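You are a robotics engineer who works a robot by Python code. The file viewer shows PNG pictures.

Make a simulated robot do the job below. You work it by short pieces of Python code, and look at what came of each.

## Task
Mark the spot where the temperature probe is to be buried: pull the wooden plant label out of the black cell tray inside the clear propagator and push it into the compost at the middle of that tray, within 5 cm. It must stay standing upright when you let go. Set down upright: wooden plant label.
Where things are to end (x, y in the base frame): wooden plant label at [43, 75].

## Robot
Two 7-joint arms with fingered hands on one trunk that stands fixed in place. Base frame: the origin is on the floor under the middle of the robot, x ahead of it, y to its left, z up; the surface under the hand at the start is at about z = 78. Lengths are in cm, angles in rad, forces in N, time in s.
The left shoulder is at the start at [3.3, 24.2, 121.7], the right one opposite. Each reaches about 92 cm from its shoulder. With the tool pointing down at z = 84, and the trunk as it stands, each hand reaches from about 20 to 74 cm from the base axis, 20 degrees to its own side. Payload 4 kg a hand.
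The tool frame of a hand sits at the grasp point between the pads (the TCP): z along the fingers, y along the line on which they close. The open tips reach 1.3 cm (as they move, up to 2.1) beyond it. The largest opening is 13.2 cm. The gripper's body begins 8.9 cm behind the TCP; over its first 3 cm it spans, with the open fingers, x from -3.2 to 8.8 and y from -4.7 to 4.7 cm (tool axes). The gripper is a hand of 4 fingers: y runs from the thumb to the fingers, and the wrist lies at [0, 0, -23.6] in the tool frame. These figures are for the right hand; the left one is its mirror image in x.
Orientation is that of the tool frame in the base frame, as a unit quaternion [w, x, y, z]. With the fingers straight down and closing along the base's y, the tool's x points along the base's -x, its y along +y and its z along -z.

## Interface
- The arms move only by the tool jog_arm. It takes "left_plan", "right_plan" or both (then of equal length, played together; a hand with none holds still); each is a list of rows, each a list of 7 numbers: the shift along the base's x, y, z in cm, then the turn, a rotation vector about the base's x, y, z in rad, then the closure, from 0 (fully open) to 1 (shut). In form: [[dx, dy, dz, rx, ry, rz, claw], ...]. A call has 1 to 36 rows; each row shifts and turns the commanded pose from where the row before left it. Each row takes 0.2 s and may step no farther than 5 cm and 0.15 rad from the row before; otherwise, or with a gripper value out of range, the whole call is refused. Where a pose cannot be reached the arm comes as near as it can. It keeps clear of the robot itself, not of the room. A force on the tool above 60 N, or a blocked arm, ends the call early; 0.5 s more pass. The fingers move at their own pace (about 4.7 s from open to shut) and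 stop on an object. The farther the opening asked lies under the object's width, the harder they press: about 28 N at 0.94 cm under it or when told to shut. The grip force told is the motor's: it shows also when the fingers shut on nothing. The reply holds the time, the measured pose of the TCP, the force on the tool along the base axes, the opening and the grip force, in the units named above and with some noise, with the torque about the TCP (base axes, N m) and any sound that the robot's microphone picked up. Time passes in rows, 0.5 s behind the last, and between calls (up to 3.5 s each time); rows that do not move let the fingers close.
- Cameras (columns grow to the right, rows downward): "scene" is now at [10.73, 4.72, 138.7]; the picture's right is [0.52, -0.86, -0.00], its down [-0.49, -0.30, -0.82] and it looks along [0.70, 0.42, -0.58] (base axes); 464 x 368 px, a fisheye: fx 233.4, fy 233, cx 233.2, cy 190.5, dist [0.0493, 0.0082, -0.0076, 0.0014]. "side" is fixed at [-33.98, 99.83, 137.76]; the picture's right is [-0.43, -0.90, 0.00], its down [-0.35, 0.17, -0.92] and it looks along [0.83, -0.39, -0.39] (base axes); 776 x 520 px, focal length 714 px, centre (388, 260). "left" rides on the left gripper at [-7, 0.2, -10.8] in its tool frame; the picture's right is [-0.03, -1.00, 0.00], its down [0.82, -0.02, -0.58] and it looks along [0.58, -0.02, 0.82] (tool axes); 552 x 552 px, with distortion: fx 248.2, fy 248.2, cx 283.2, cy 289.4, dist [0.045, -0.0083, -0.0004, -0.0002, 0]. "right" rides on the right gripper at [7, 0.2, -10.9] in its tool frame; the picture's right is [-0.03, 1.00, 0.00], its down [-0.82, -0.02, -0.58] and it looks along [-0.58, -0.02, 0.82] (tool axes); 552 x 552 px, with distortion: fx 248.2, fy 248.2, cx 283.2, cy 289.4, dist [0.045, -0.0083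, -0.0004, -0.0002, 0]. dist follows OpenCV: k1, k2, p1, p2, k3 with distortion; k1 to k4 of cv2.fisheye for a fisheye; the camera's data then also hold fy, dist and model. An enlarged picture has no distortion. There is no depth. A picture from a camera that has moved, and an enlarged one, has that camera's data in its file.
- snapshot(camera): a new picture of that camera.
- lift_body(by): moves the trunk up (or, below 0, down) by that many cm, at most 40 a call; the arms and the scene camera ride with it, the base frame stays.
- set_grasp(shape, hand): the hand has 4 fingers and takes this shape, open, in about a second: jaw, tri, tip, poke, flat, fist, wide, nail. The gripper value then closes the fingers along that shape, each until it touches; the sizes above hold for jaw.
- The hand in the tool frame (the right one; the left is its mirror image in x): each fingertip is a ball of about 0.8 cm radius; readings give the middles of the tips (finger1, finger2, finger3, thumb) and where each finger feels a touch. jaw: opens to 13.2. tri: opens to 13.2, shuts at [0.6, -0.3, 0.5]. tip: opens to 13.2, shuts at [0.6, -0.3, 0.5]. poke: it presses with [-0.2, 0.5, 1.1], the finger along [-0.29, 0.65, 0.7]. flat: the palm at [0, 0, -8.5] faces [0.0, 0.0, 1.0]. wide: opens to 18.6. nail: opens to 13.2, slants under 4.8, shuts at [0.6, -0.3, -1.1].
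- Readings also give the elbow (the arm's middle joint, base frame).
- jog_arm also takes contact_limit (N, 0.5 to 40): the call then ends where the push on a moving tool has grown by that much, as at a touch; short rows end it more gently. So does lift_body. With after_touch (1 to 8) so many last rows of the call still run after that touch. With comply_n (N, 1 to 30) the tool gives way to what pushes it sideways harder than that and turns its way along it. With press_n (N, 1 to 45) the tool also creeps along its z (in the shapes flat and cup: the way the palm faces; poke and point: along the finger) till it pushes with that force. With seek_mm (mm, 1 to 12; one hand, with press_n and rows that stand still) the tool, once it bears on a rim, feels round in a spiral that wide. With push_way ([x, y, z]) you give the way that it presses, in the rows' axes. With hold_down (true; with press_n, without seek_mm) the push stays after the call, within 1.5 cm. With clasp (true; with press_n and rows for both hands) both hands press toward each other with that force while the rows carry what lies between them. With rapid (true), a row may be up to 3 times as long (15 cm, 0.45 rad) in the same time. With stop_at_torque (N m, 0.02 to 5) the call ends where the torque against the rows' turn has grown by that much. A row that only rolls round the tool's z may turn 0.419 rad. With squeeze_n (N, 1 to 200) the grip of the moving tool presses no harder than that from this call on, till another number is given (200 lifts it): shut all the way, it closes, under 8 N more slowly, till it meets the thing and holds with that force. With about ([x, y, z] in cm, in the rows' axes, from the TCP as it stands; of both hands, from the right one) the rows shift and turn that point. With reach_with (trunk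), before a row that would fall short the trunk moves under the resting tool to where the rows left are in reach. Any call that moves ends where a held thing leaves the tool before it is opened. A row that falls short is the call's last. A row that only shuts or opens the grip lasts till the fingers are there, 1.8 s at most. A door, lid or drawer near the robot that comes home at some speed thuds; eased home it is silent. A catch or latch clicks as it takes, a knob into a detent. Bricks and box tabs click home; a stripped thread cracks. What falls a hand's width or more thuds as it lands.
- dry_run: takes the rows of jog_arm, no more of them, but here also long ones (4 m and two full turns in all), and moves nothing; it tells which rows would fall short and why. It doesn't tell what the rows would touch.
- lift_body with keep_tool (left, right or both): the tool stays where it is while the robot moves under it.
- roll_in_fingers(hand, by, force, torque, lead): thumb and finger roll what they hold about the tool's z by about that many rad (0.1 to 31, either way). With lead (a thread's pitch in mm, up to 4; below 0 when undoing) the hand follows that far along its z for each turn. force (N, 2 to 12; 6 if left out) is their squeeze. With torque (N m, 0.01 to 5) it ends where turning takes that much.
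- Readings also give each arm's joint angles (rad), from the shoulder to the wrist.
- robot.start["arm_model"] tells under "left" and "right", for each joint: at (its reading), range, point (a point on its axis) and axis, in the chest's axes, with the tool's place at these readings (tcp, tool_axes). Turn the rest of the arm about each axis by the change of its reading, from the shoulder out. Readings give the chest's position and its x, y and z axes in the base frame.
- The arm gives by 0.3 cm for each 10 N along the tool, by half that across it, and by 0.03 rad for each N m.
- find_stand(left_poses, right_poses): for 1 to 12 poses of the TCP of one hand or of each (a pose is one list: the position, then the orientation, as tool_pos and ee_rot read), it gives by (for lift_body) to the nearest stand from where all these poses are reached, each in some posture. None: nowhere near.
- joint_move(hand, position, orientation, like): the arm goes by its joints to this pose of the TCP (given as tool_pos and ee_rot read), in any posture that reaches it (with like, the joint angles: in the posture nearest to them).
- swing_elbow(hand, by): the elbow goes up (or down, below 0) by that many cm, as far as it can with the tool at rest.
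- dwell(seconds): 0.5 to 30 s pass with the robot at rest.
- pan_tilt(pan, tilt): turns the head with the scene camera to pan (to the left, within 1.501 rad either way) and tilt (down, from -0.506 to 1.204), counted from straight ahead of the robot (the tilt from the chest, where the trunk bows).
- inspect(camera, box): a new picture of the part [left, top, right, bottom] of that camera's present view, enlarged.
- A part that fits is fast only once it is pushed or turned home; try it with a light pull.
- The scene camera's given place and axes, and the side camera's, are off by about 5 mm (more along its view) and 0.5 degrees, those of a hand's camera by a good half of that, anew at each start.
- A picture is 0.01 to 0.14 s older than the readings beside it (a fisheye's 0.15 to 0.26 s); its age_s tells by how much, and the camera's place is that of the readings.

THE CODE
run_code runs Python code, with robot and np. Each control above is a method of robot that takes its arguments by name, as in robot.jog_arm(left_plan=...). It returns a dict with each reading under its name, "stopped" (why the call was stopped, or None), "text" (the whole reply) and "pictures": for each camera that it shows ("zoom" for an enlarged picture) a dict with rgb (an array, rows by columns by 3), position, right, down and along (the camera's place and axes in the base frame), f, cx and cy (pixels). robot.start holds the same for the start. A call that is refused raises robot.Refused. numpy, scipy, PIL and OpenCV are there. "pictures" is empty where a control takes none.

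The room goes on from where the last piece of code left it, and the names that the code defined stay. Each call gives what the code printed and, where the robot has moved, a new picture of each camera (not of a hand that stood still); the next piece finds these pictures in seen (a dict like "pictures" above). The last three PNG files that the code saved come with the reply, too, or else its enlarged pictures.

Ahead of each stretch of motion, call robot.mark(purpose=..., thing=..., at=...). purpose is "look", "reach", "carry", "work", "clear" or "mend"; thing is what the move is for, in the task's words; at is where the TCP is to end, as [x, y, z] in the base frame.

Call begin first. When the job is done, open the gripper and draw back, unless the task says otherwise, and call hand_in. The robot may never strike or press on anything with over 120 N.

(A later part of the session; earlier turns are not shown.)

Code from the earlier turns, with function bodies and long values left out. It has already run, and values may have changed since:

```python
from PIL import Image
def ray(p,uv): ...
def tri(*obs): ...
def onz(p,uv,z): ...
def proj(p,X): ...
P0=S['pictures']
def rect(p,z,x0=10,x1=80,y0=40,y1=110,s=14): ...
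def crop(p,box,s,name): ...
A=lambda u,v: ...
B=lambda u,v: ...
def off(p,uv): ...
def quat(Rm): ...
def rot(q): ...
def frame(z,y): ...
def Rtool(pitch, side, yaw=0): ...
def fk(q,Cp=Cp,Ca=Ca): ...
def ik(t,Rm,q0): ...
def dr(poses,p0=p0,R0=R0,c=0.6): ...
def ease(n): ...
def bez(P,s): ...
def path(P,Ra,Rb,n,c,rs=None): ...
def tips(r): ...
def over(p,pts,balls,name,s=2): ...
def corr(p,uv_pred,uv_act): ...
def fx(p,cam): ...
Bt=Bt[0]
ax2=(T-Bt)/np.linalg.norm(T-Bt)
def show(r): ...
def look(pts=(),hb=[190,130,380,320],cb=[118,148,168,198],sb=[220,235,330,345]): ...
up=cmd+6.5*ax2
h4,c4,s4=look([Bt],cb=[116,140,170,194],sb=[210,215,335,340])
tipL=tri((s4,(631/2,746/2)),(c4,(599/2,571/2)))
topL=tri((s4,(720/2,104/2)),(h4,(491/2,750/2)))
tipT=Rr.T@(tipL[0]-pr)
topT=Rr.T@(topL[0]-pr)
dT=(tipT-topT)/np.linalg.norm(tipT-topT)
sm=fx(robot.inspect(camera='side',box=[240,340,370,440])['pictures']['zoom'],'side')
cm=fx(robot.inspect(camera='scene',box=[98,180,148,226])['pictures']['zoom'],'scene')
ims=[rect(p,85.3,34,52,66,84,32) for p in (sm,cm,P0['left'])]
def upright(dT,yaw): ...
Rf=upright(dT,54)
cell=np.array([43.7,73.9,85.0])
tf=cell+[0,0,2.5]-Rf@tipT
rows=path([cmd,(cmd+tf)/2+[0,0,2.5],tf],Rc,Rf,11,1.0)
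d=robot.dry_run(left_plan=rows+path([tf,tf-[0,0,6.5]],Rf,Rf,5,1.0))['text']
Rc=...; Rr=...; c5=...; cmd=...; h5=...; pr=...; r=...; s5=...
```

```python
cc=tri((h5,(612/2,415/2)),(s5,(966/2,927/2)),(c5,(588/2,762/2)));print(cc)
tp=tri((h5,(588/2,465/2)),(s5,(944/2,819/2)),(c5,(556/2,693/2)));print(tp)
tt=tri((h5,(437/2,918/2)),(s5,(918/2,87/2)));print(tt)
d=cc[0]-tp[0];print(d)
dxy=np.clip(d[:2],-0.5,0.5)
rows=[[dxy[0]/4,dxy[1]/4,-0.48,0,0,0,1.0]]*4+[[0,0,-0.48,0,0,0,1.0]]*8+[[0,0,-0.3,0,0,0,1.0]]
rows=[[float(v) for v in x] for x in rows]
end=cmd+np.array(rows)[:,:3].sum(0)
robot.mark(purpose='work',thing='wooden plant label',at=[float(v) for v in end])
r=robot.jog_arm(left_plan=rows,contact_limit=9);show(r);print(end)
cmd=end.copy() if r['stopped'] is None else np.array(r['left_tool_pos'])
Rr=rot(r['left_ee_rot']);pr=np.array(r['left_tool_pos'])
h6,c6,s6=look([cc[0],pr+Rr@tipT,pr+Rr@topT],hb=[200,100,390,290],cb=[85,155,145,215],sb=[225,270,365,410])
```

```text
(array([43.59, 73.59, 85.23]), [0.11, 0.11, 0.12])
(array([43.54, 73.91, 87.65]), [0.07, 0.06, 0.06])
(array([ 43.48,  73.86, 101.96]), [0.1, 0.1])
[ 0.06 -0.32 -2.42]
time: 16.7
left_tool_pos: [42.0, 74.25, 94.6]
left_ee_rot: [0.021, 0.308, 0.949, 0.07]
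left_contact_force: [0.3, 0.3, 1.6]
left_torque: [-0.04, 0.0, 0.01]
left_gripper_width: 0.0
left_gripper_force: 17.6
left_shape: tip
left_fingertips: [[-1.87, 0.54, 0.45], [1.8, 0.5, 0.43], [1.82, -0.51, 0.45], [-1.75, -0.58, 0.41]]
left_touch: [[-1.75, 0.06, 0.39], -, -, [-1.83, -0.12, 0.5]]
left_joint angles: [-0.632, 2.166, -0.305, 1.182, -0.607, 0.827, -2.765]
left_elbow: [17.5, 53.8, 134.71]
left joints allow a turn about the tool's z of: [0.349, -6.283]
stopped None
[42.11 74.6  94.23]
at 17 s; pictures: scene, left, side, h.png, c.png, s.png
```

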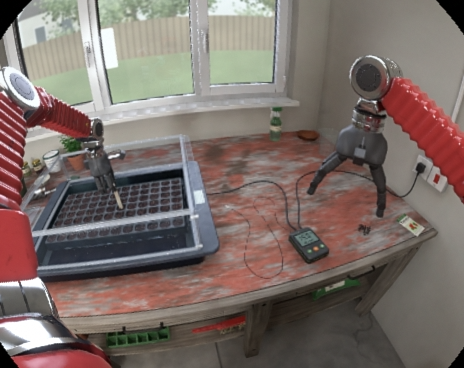

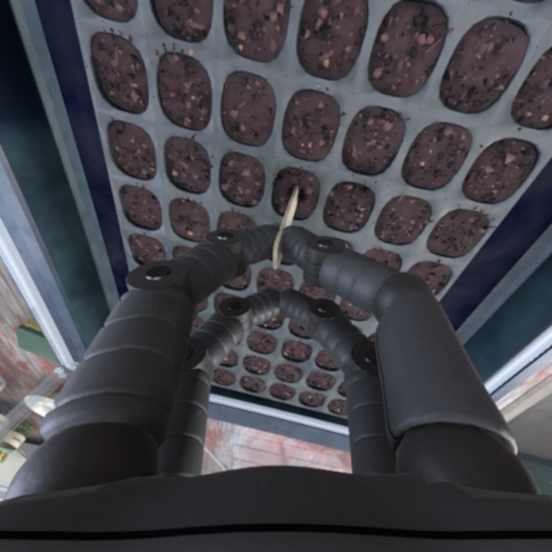

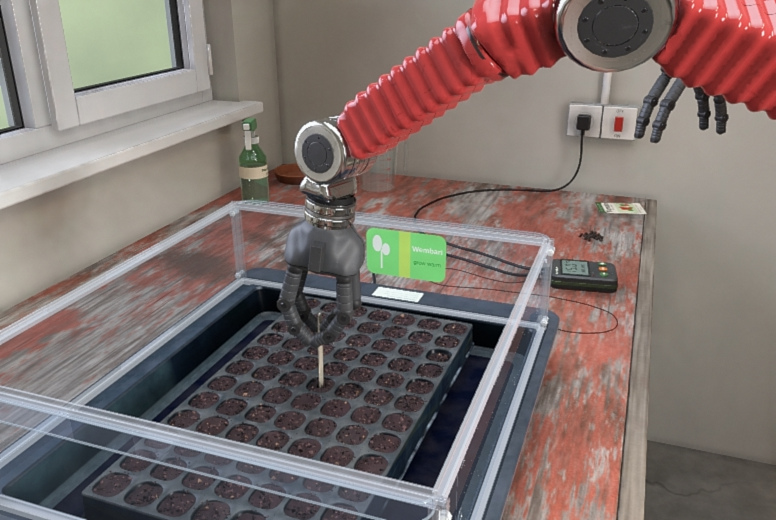

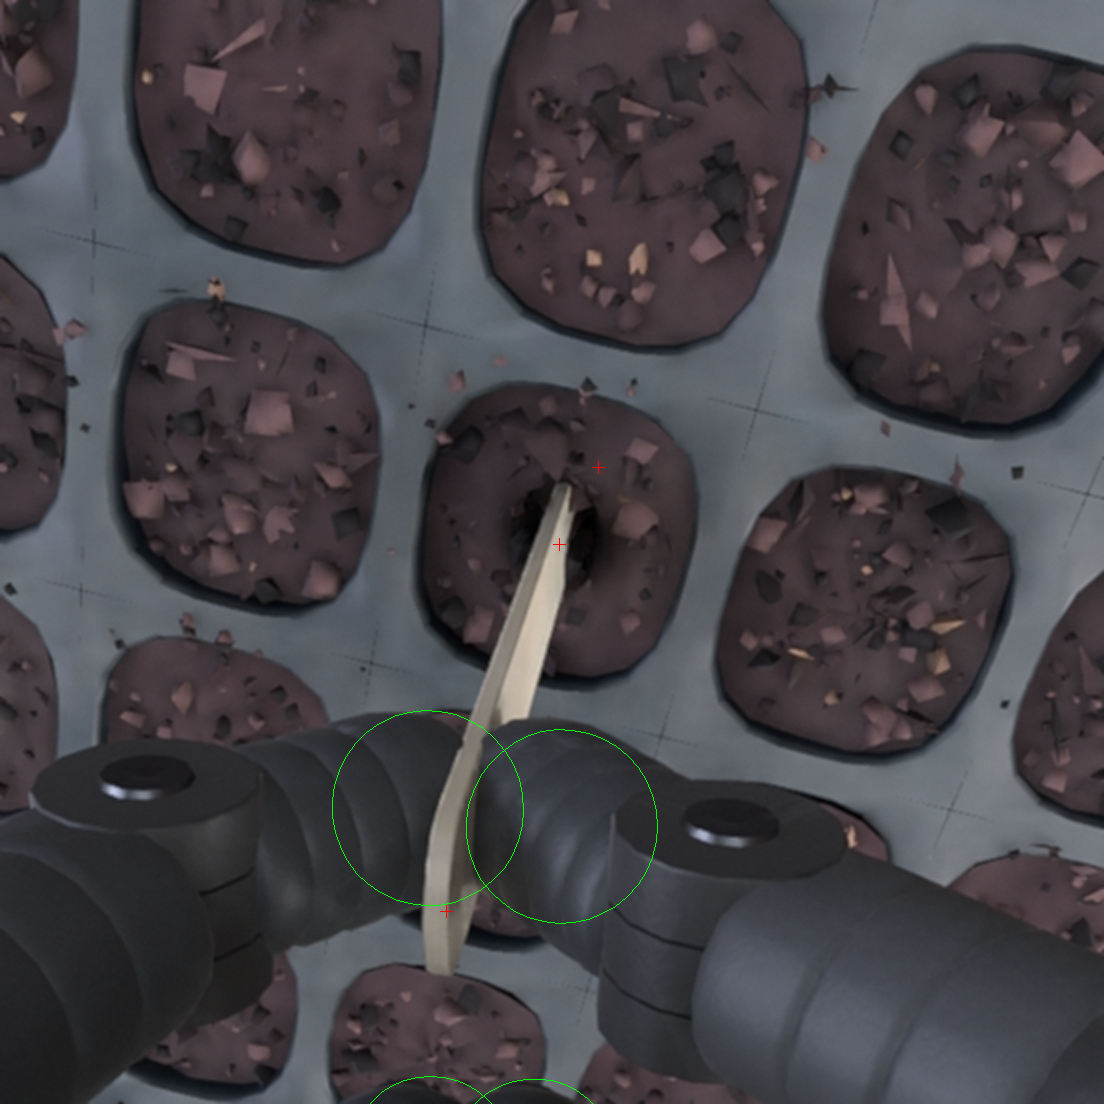

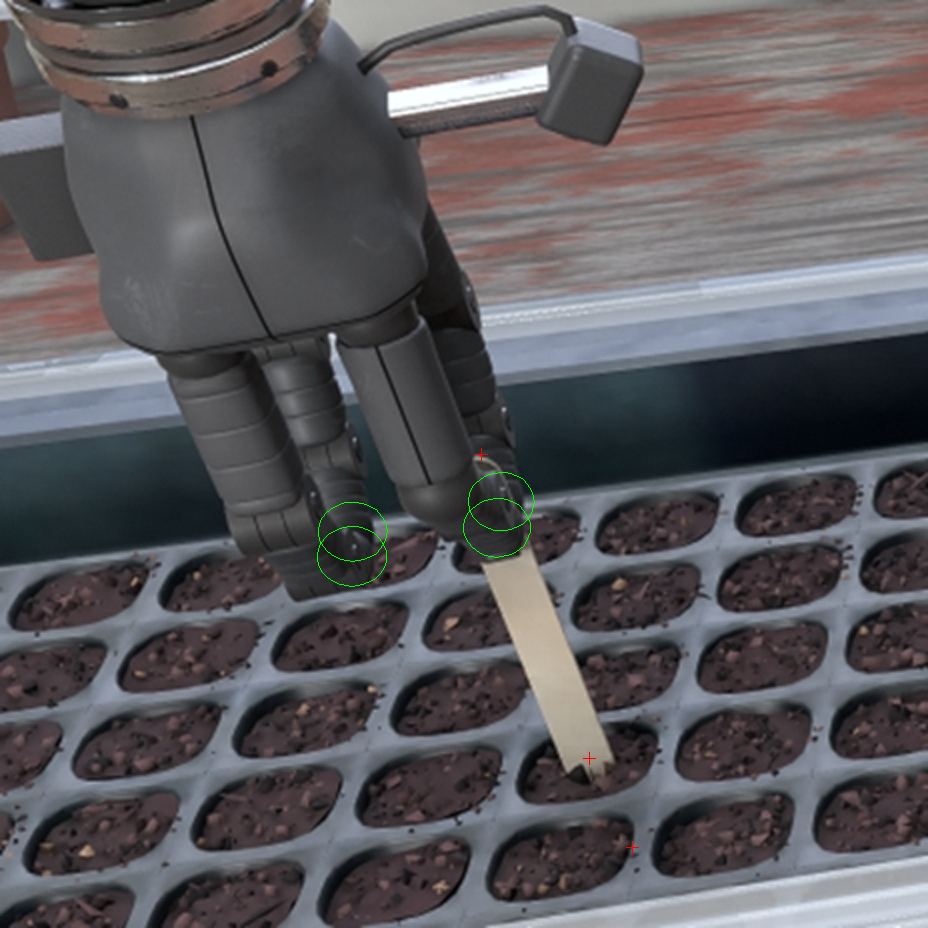

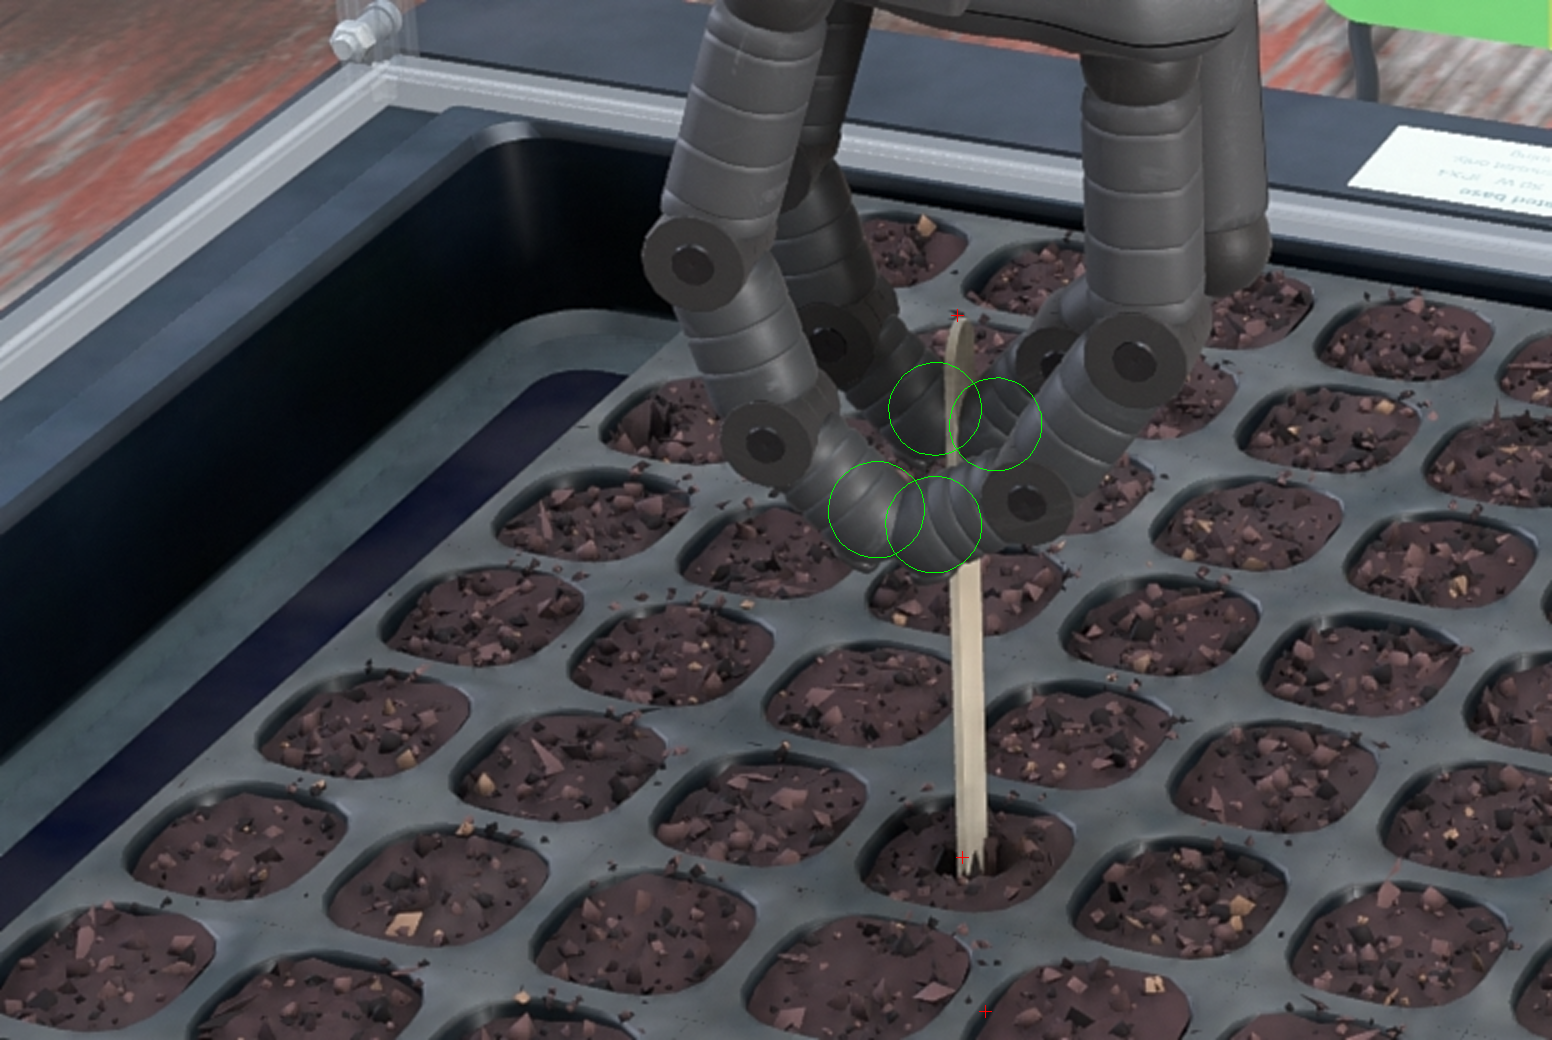

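```python
back=np.array([38.5,69.5,112.0])
robot.mark(purpose='clear',thing='wooden plant label',at=[float(v) for v in back])
r=robot.jog_arm(left_plan=[[0,0,0,0,0,0,0.78]]);show(r)
h7,c7,s7=look([cc[0],pr+Rr@topT],hb=[200,100,390,290],cb=[85,155,145,215],sb=[225,270,365,410])
```

```text
time: 18.3
left_tool_pos: [42.02, 74.27, 94.55]
left_ee_rot: [0.02, 0.308, 0.949, 0.07]
left_contact_force: [-0.6, -0.1, 0.0]
left_mean force: [0.25, 0.06, 0.47]
left_torque: [-0.01, -0.02, 0.01]
left_gripper_width: 2.85
left_gripper_force: 0.0
left_shape: tip
left_fingertips: [[-1.81, 2.2, 0.53], [1.85, 2.15, 0.52], [1.77, -2.24, 0.52], [-1.75, -2.24, 0.52]]
left_joint angles: [-0.634, 2.168, -0.305, 1.182, -0.607, 0.827, -2.765]
left_elbow: [17.5, 53.8, 134.71]
left joints allow a turn about the tool's z of: [0.349, -6.283]
stopped None
at 18 s; pictures: scene, left, side, h.png, c.png, s.png
```

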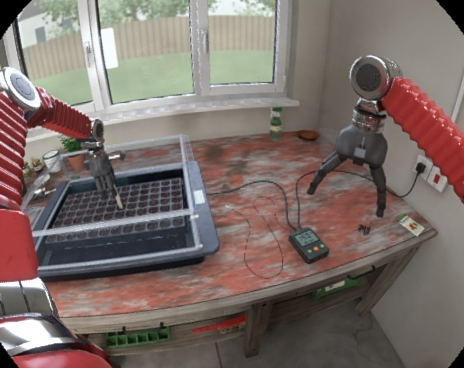

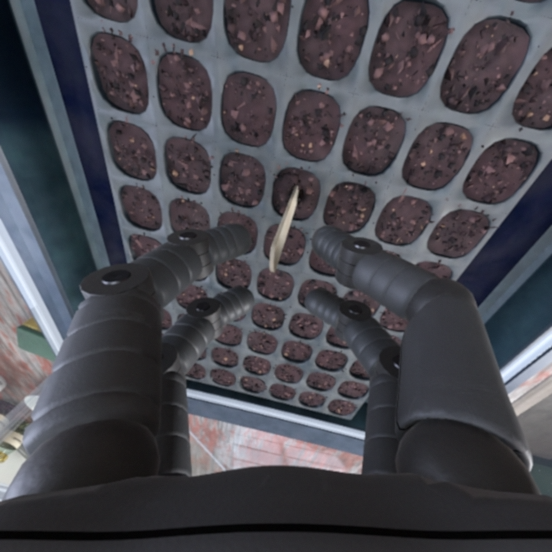

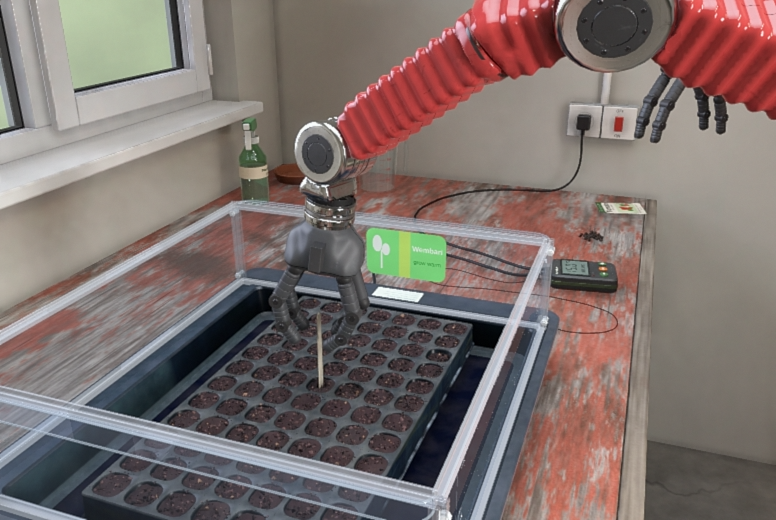

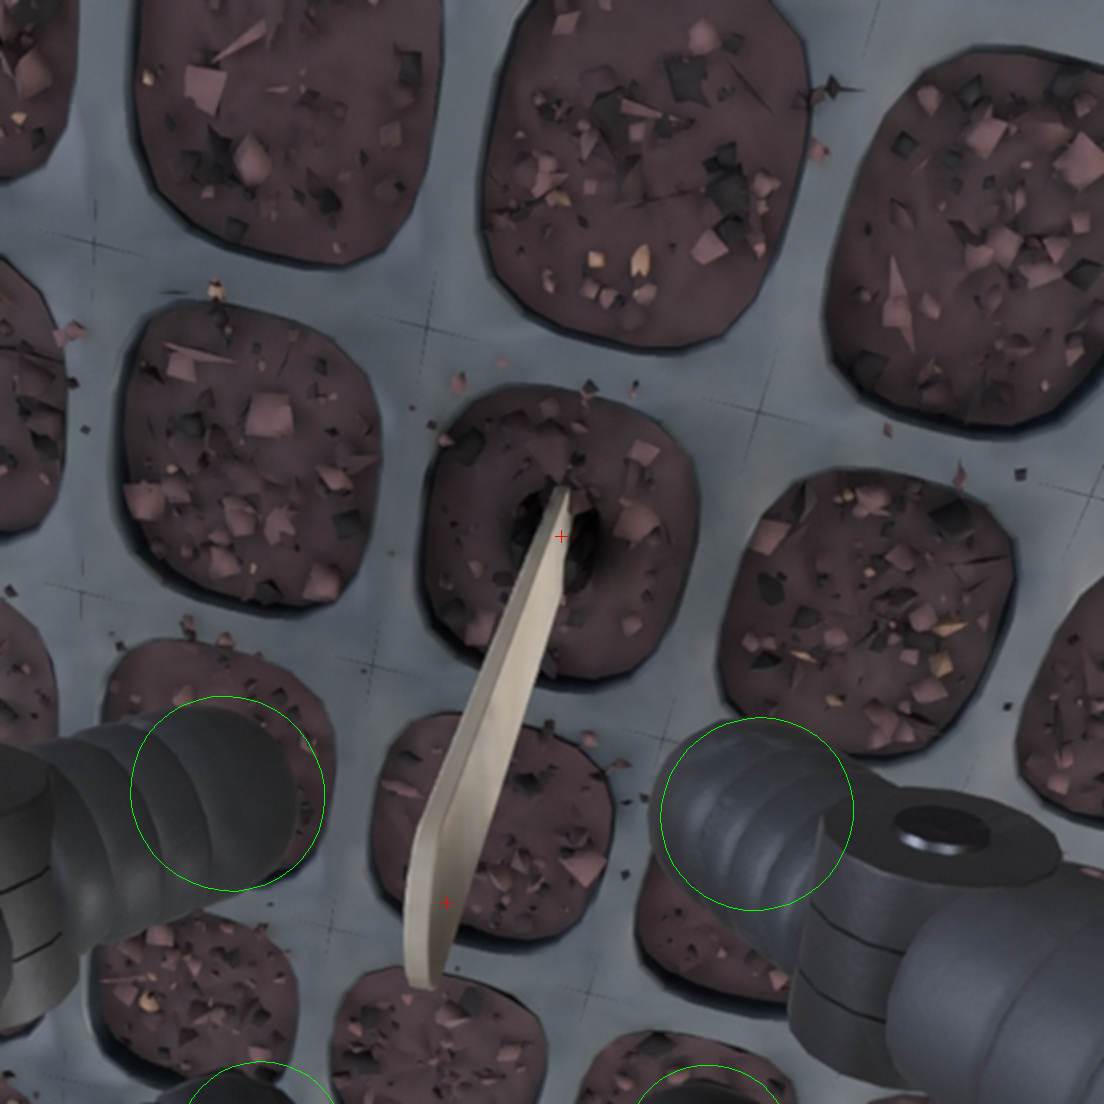

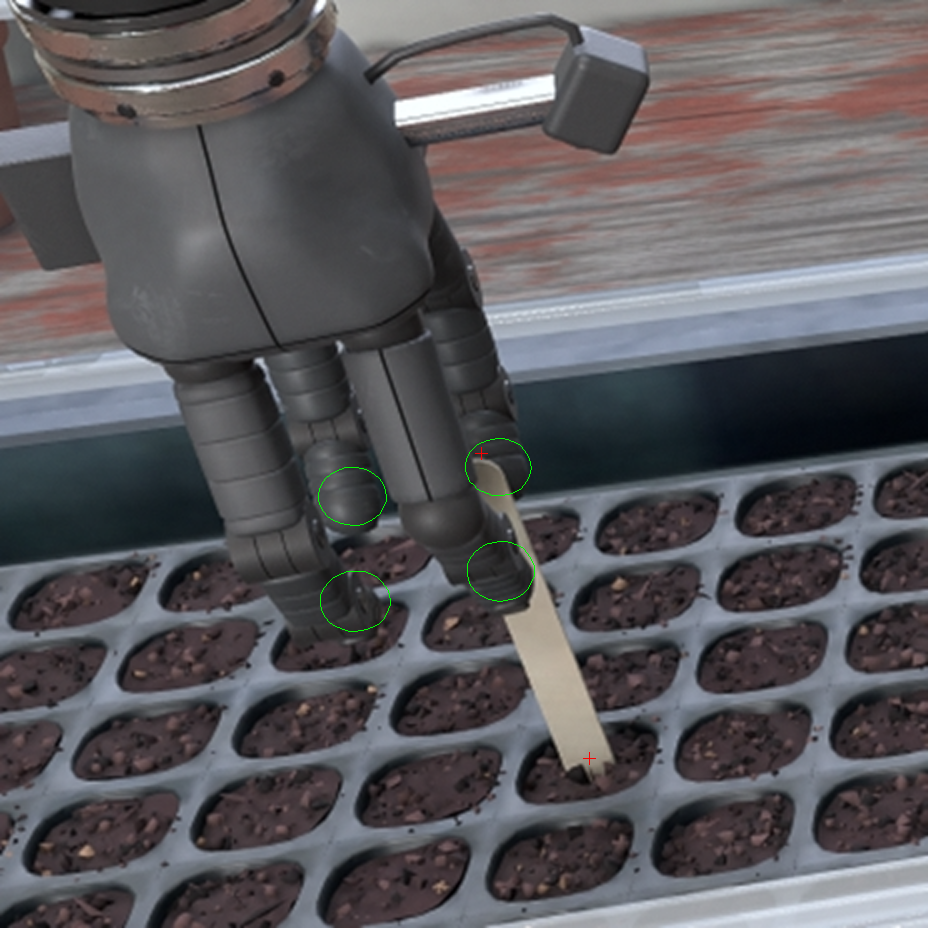

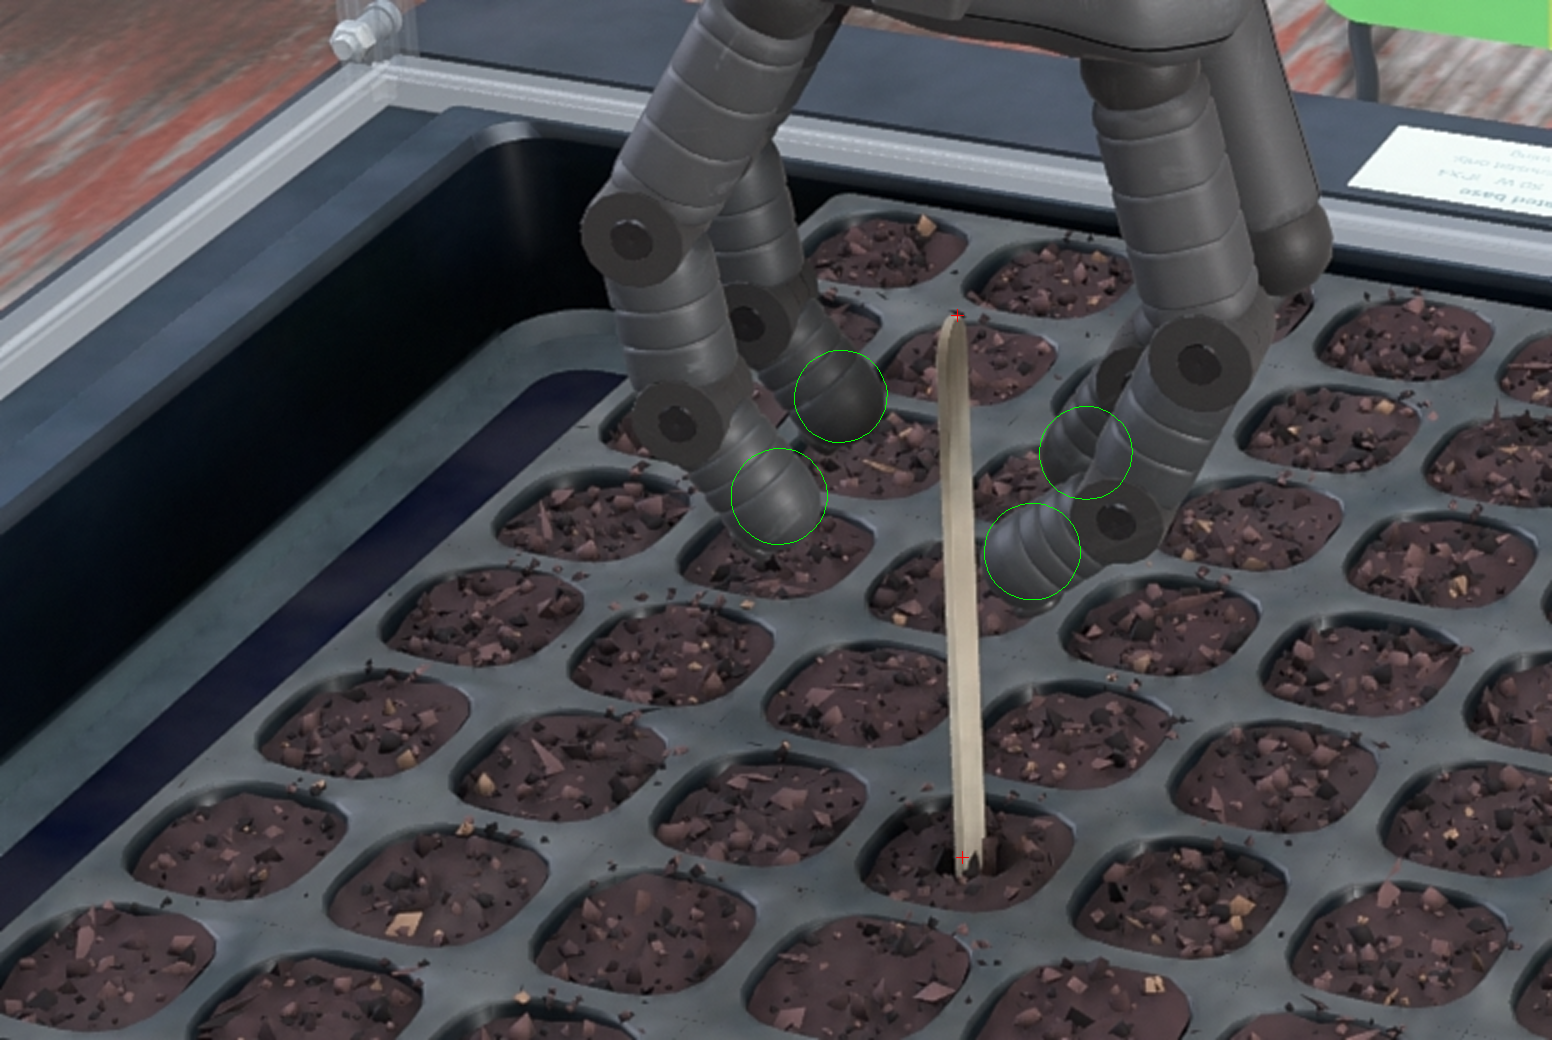

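```python
rows=path([cmd,cmd+[0,0,13],back],Rc,Rc,14,0.0)
d=robot.dry_run(left_plan=rows)['text'];print(d)
if d.startswith('every'):
    robot.mark(purpose='clear',thing='wooden plant label',at=[float(v) for v in back])
    r=robot.jog_arm(left_plan=rows);cmd=back.copy();show(r)
    h8,c8,s8=look([cc[0],cc[0]+[0,0,10.9]],hb=[170,60,360,250],cb=[85,155,145,215],sb=[225,270,365,410])
```

```text
every row is in reach
left fingertips at the last pose, as now bent (base frame): [[41.2, 70.2, 112.0], [38.3, 72.3, 112.0], [35.7, 68.8, 111.4], [38.6, 66.7, 111.4]]
time: 21.6
left_tool_pos: [38.41, 69.49, 112.4]
left_ee_rot: [0.02, 0.308, 0.949, 0.07]
left_contact_force: [0.9, -0.3, -0.4]
left_torque: [0.0, 0.04, -0.02]
left_gripper_width: 13.18
left_gripper_force: 0.1
left_shape: tip
left_fingertips: [[-1.75, 7.39, 0.58], [1.74, 7.38, 0.51], [1.85, -7.31, 0.45], [-1.77, -7.35, 0.48]]
left_joint angles: [-0.035, 2.274, -0.429, 1.422, -0.84, 1.148, -2.576]
left_elbow: [7.97, 52.01, 143.21]
left joints allow a turn about the tool's z of: [0.524, -5.934]
stopped None
at 22 s; pictures: scene, left, side, h.png, c.png, s.png
```

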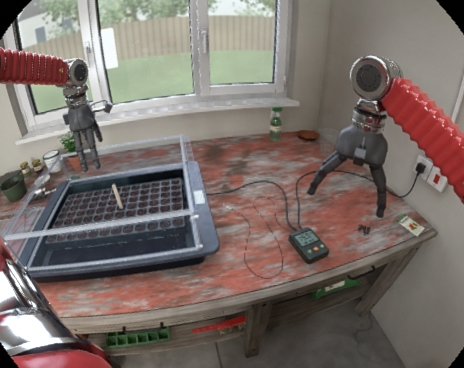

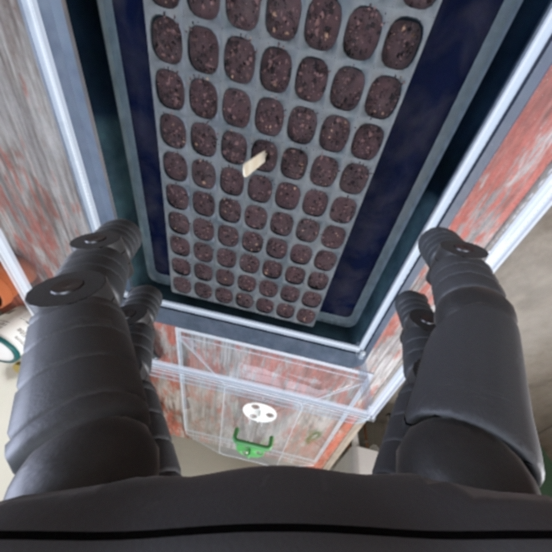

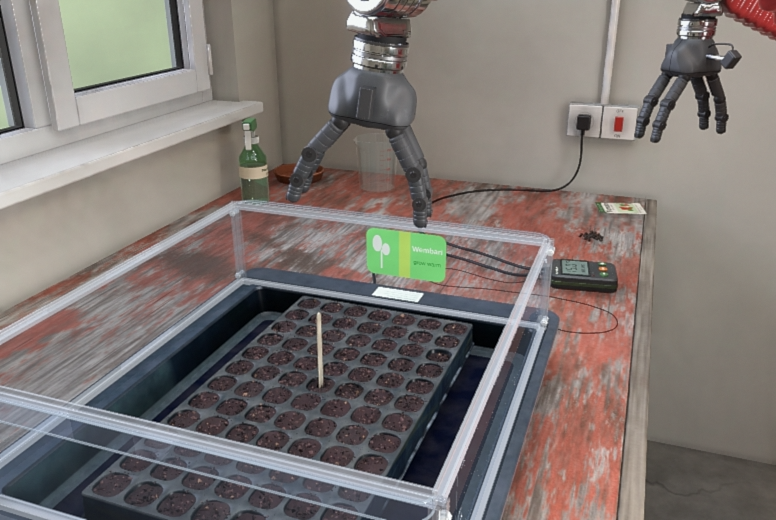

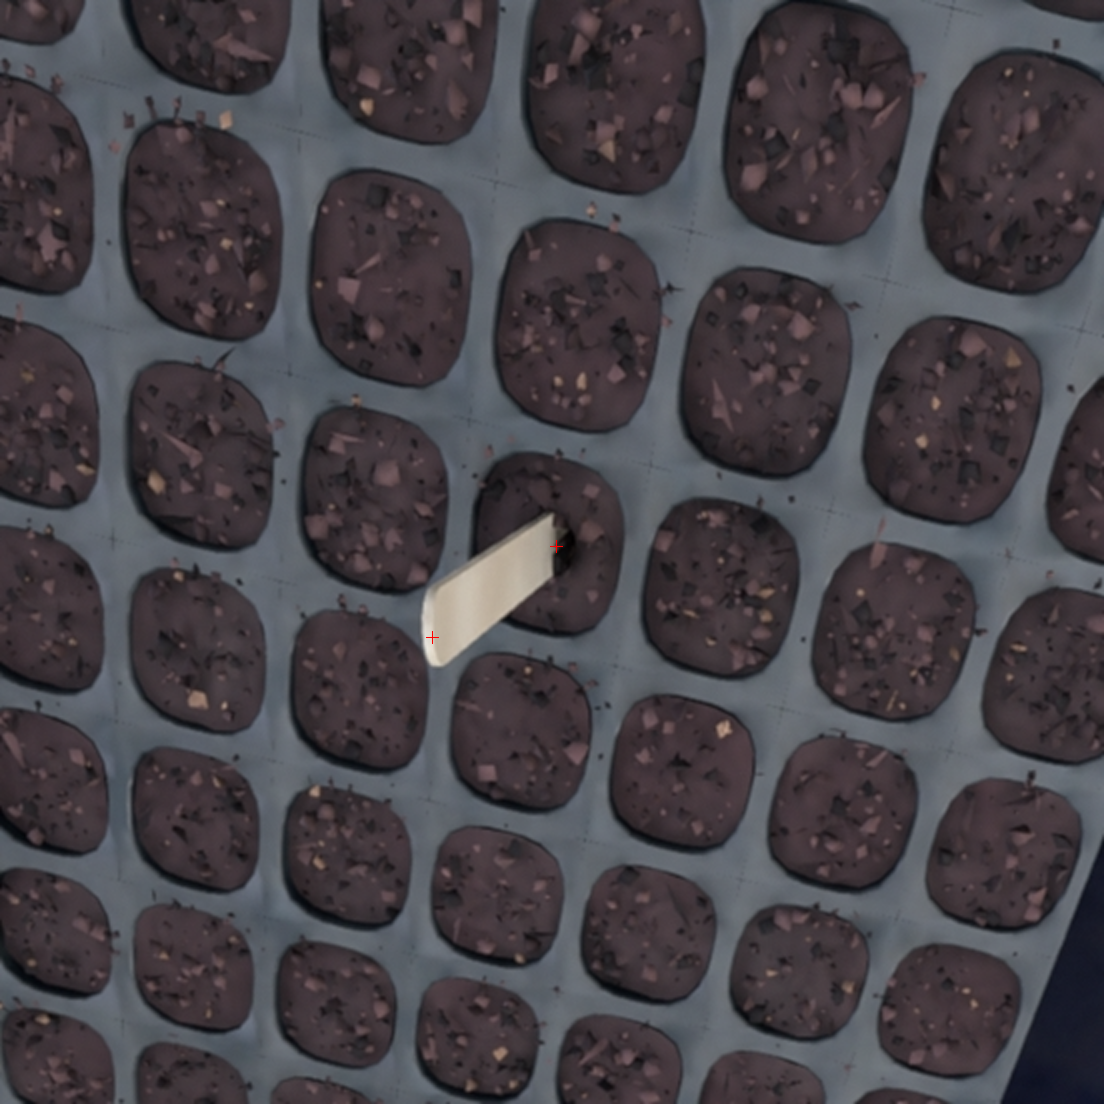

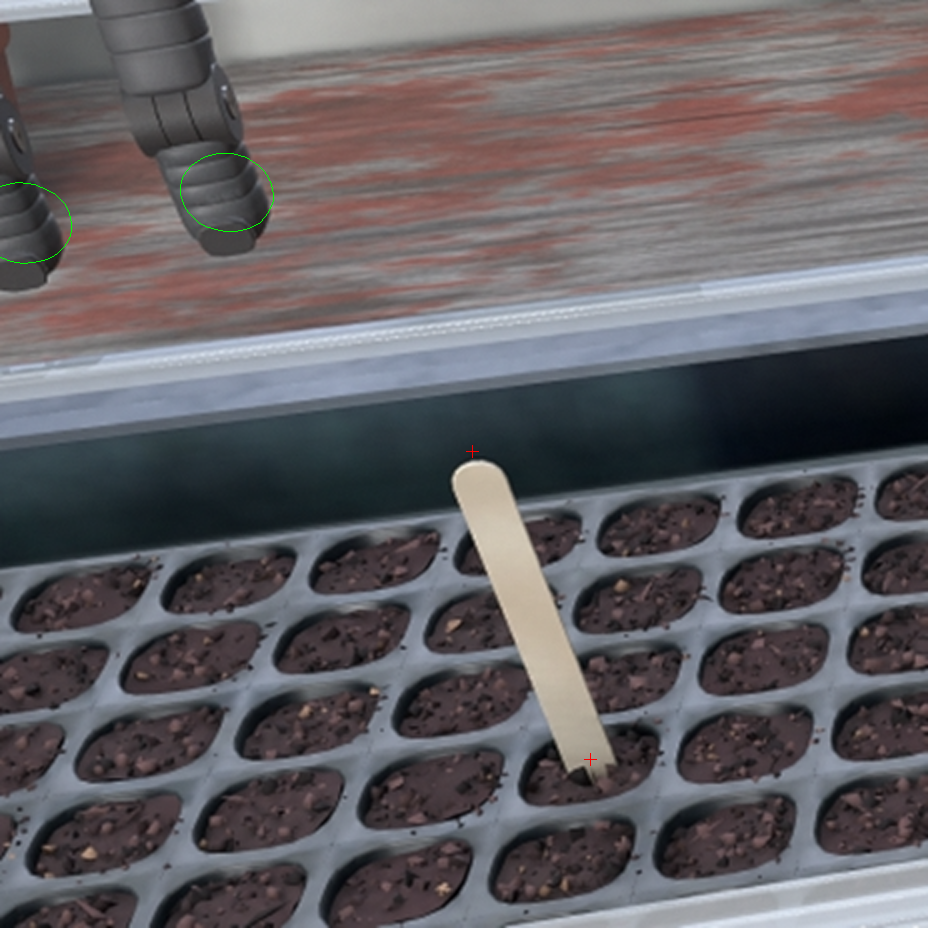

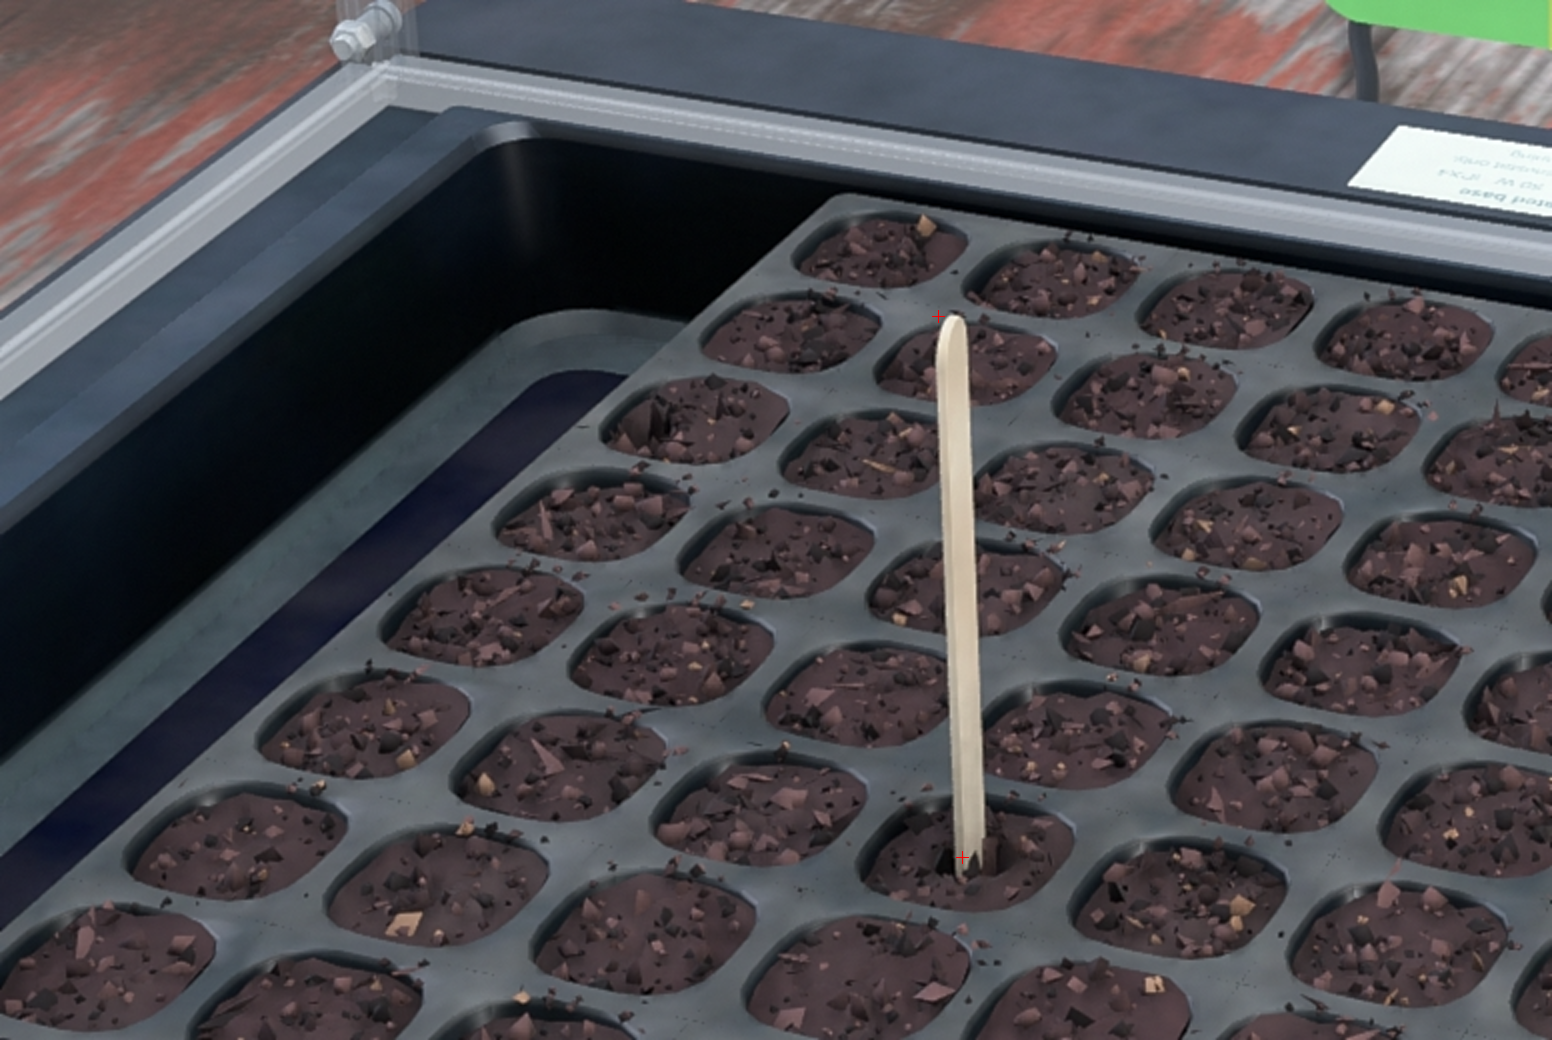

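Request:
hand_in()

```text
Handed in.
```

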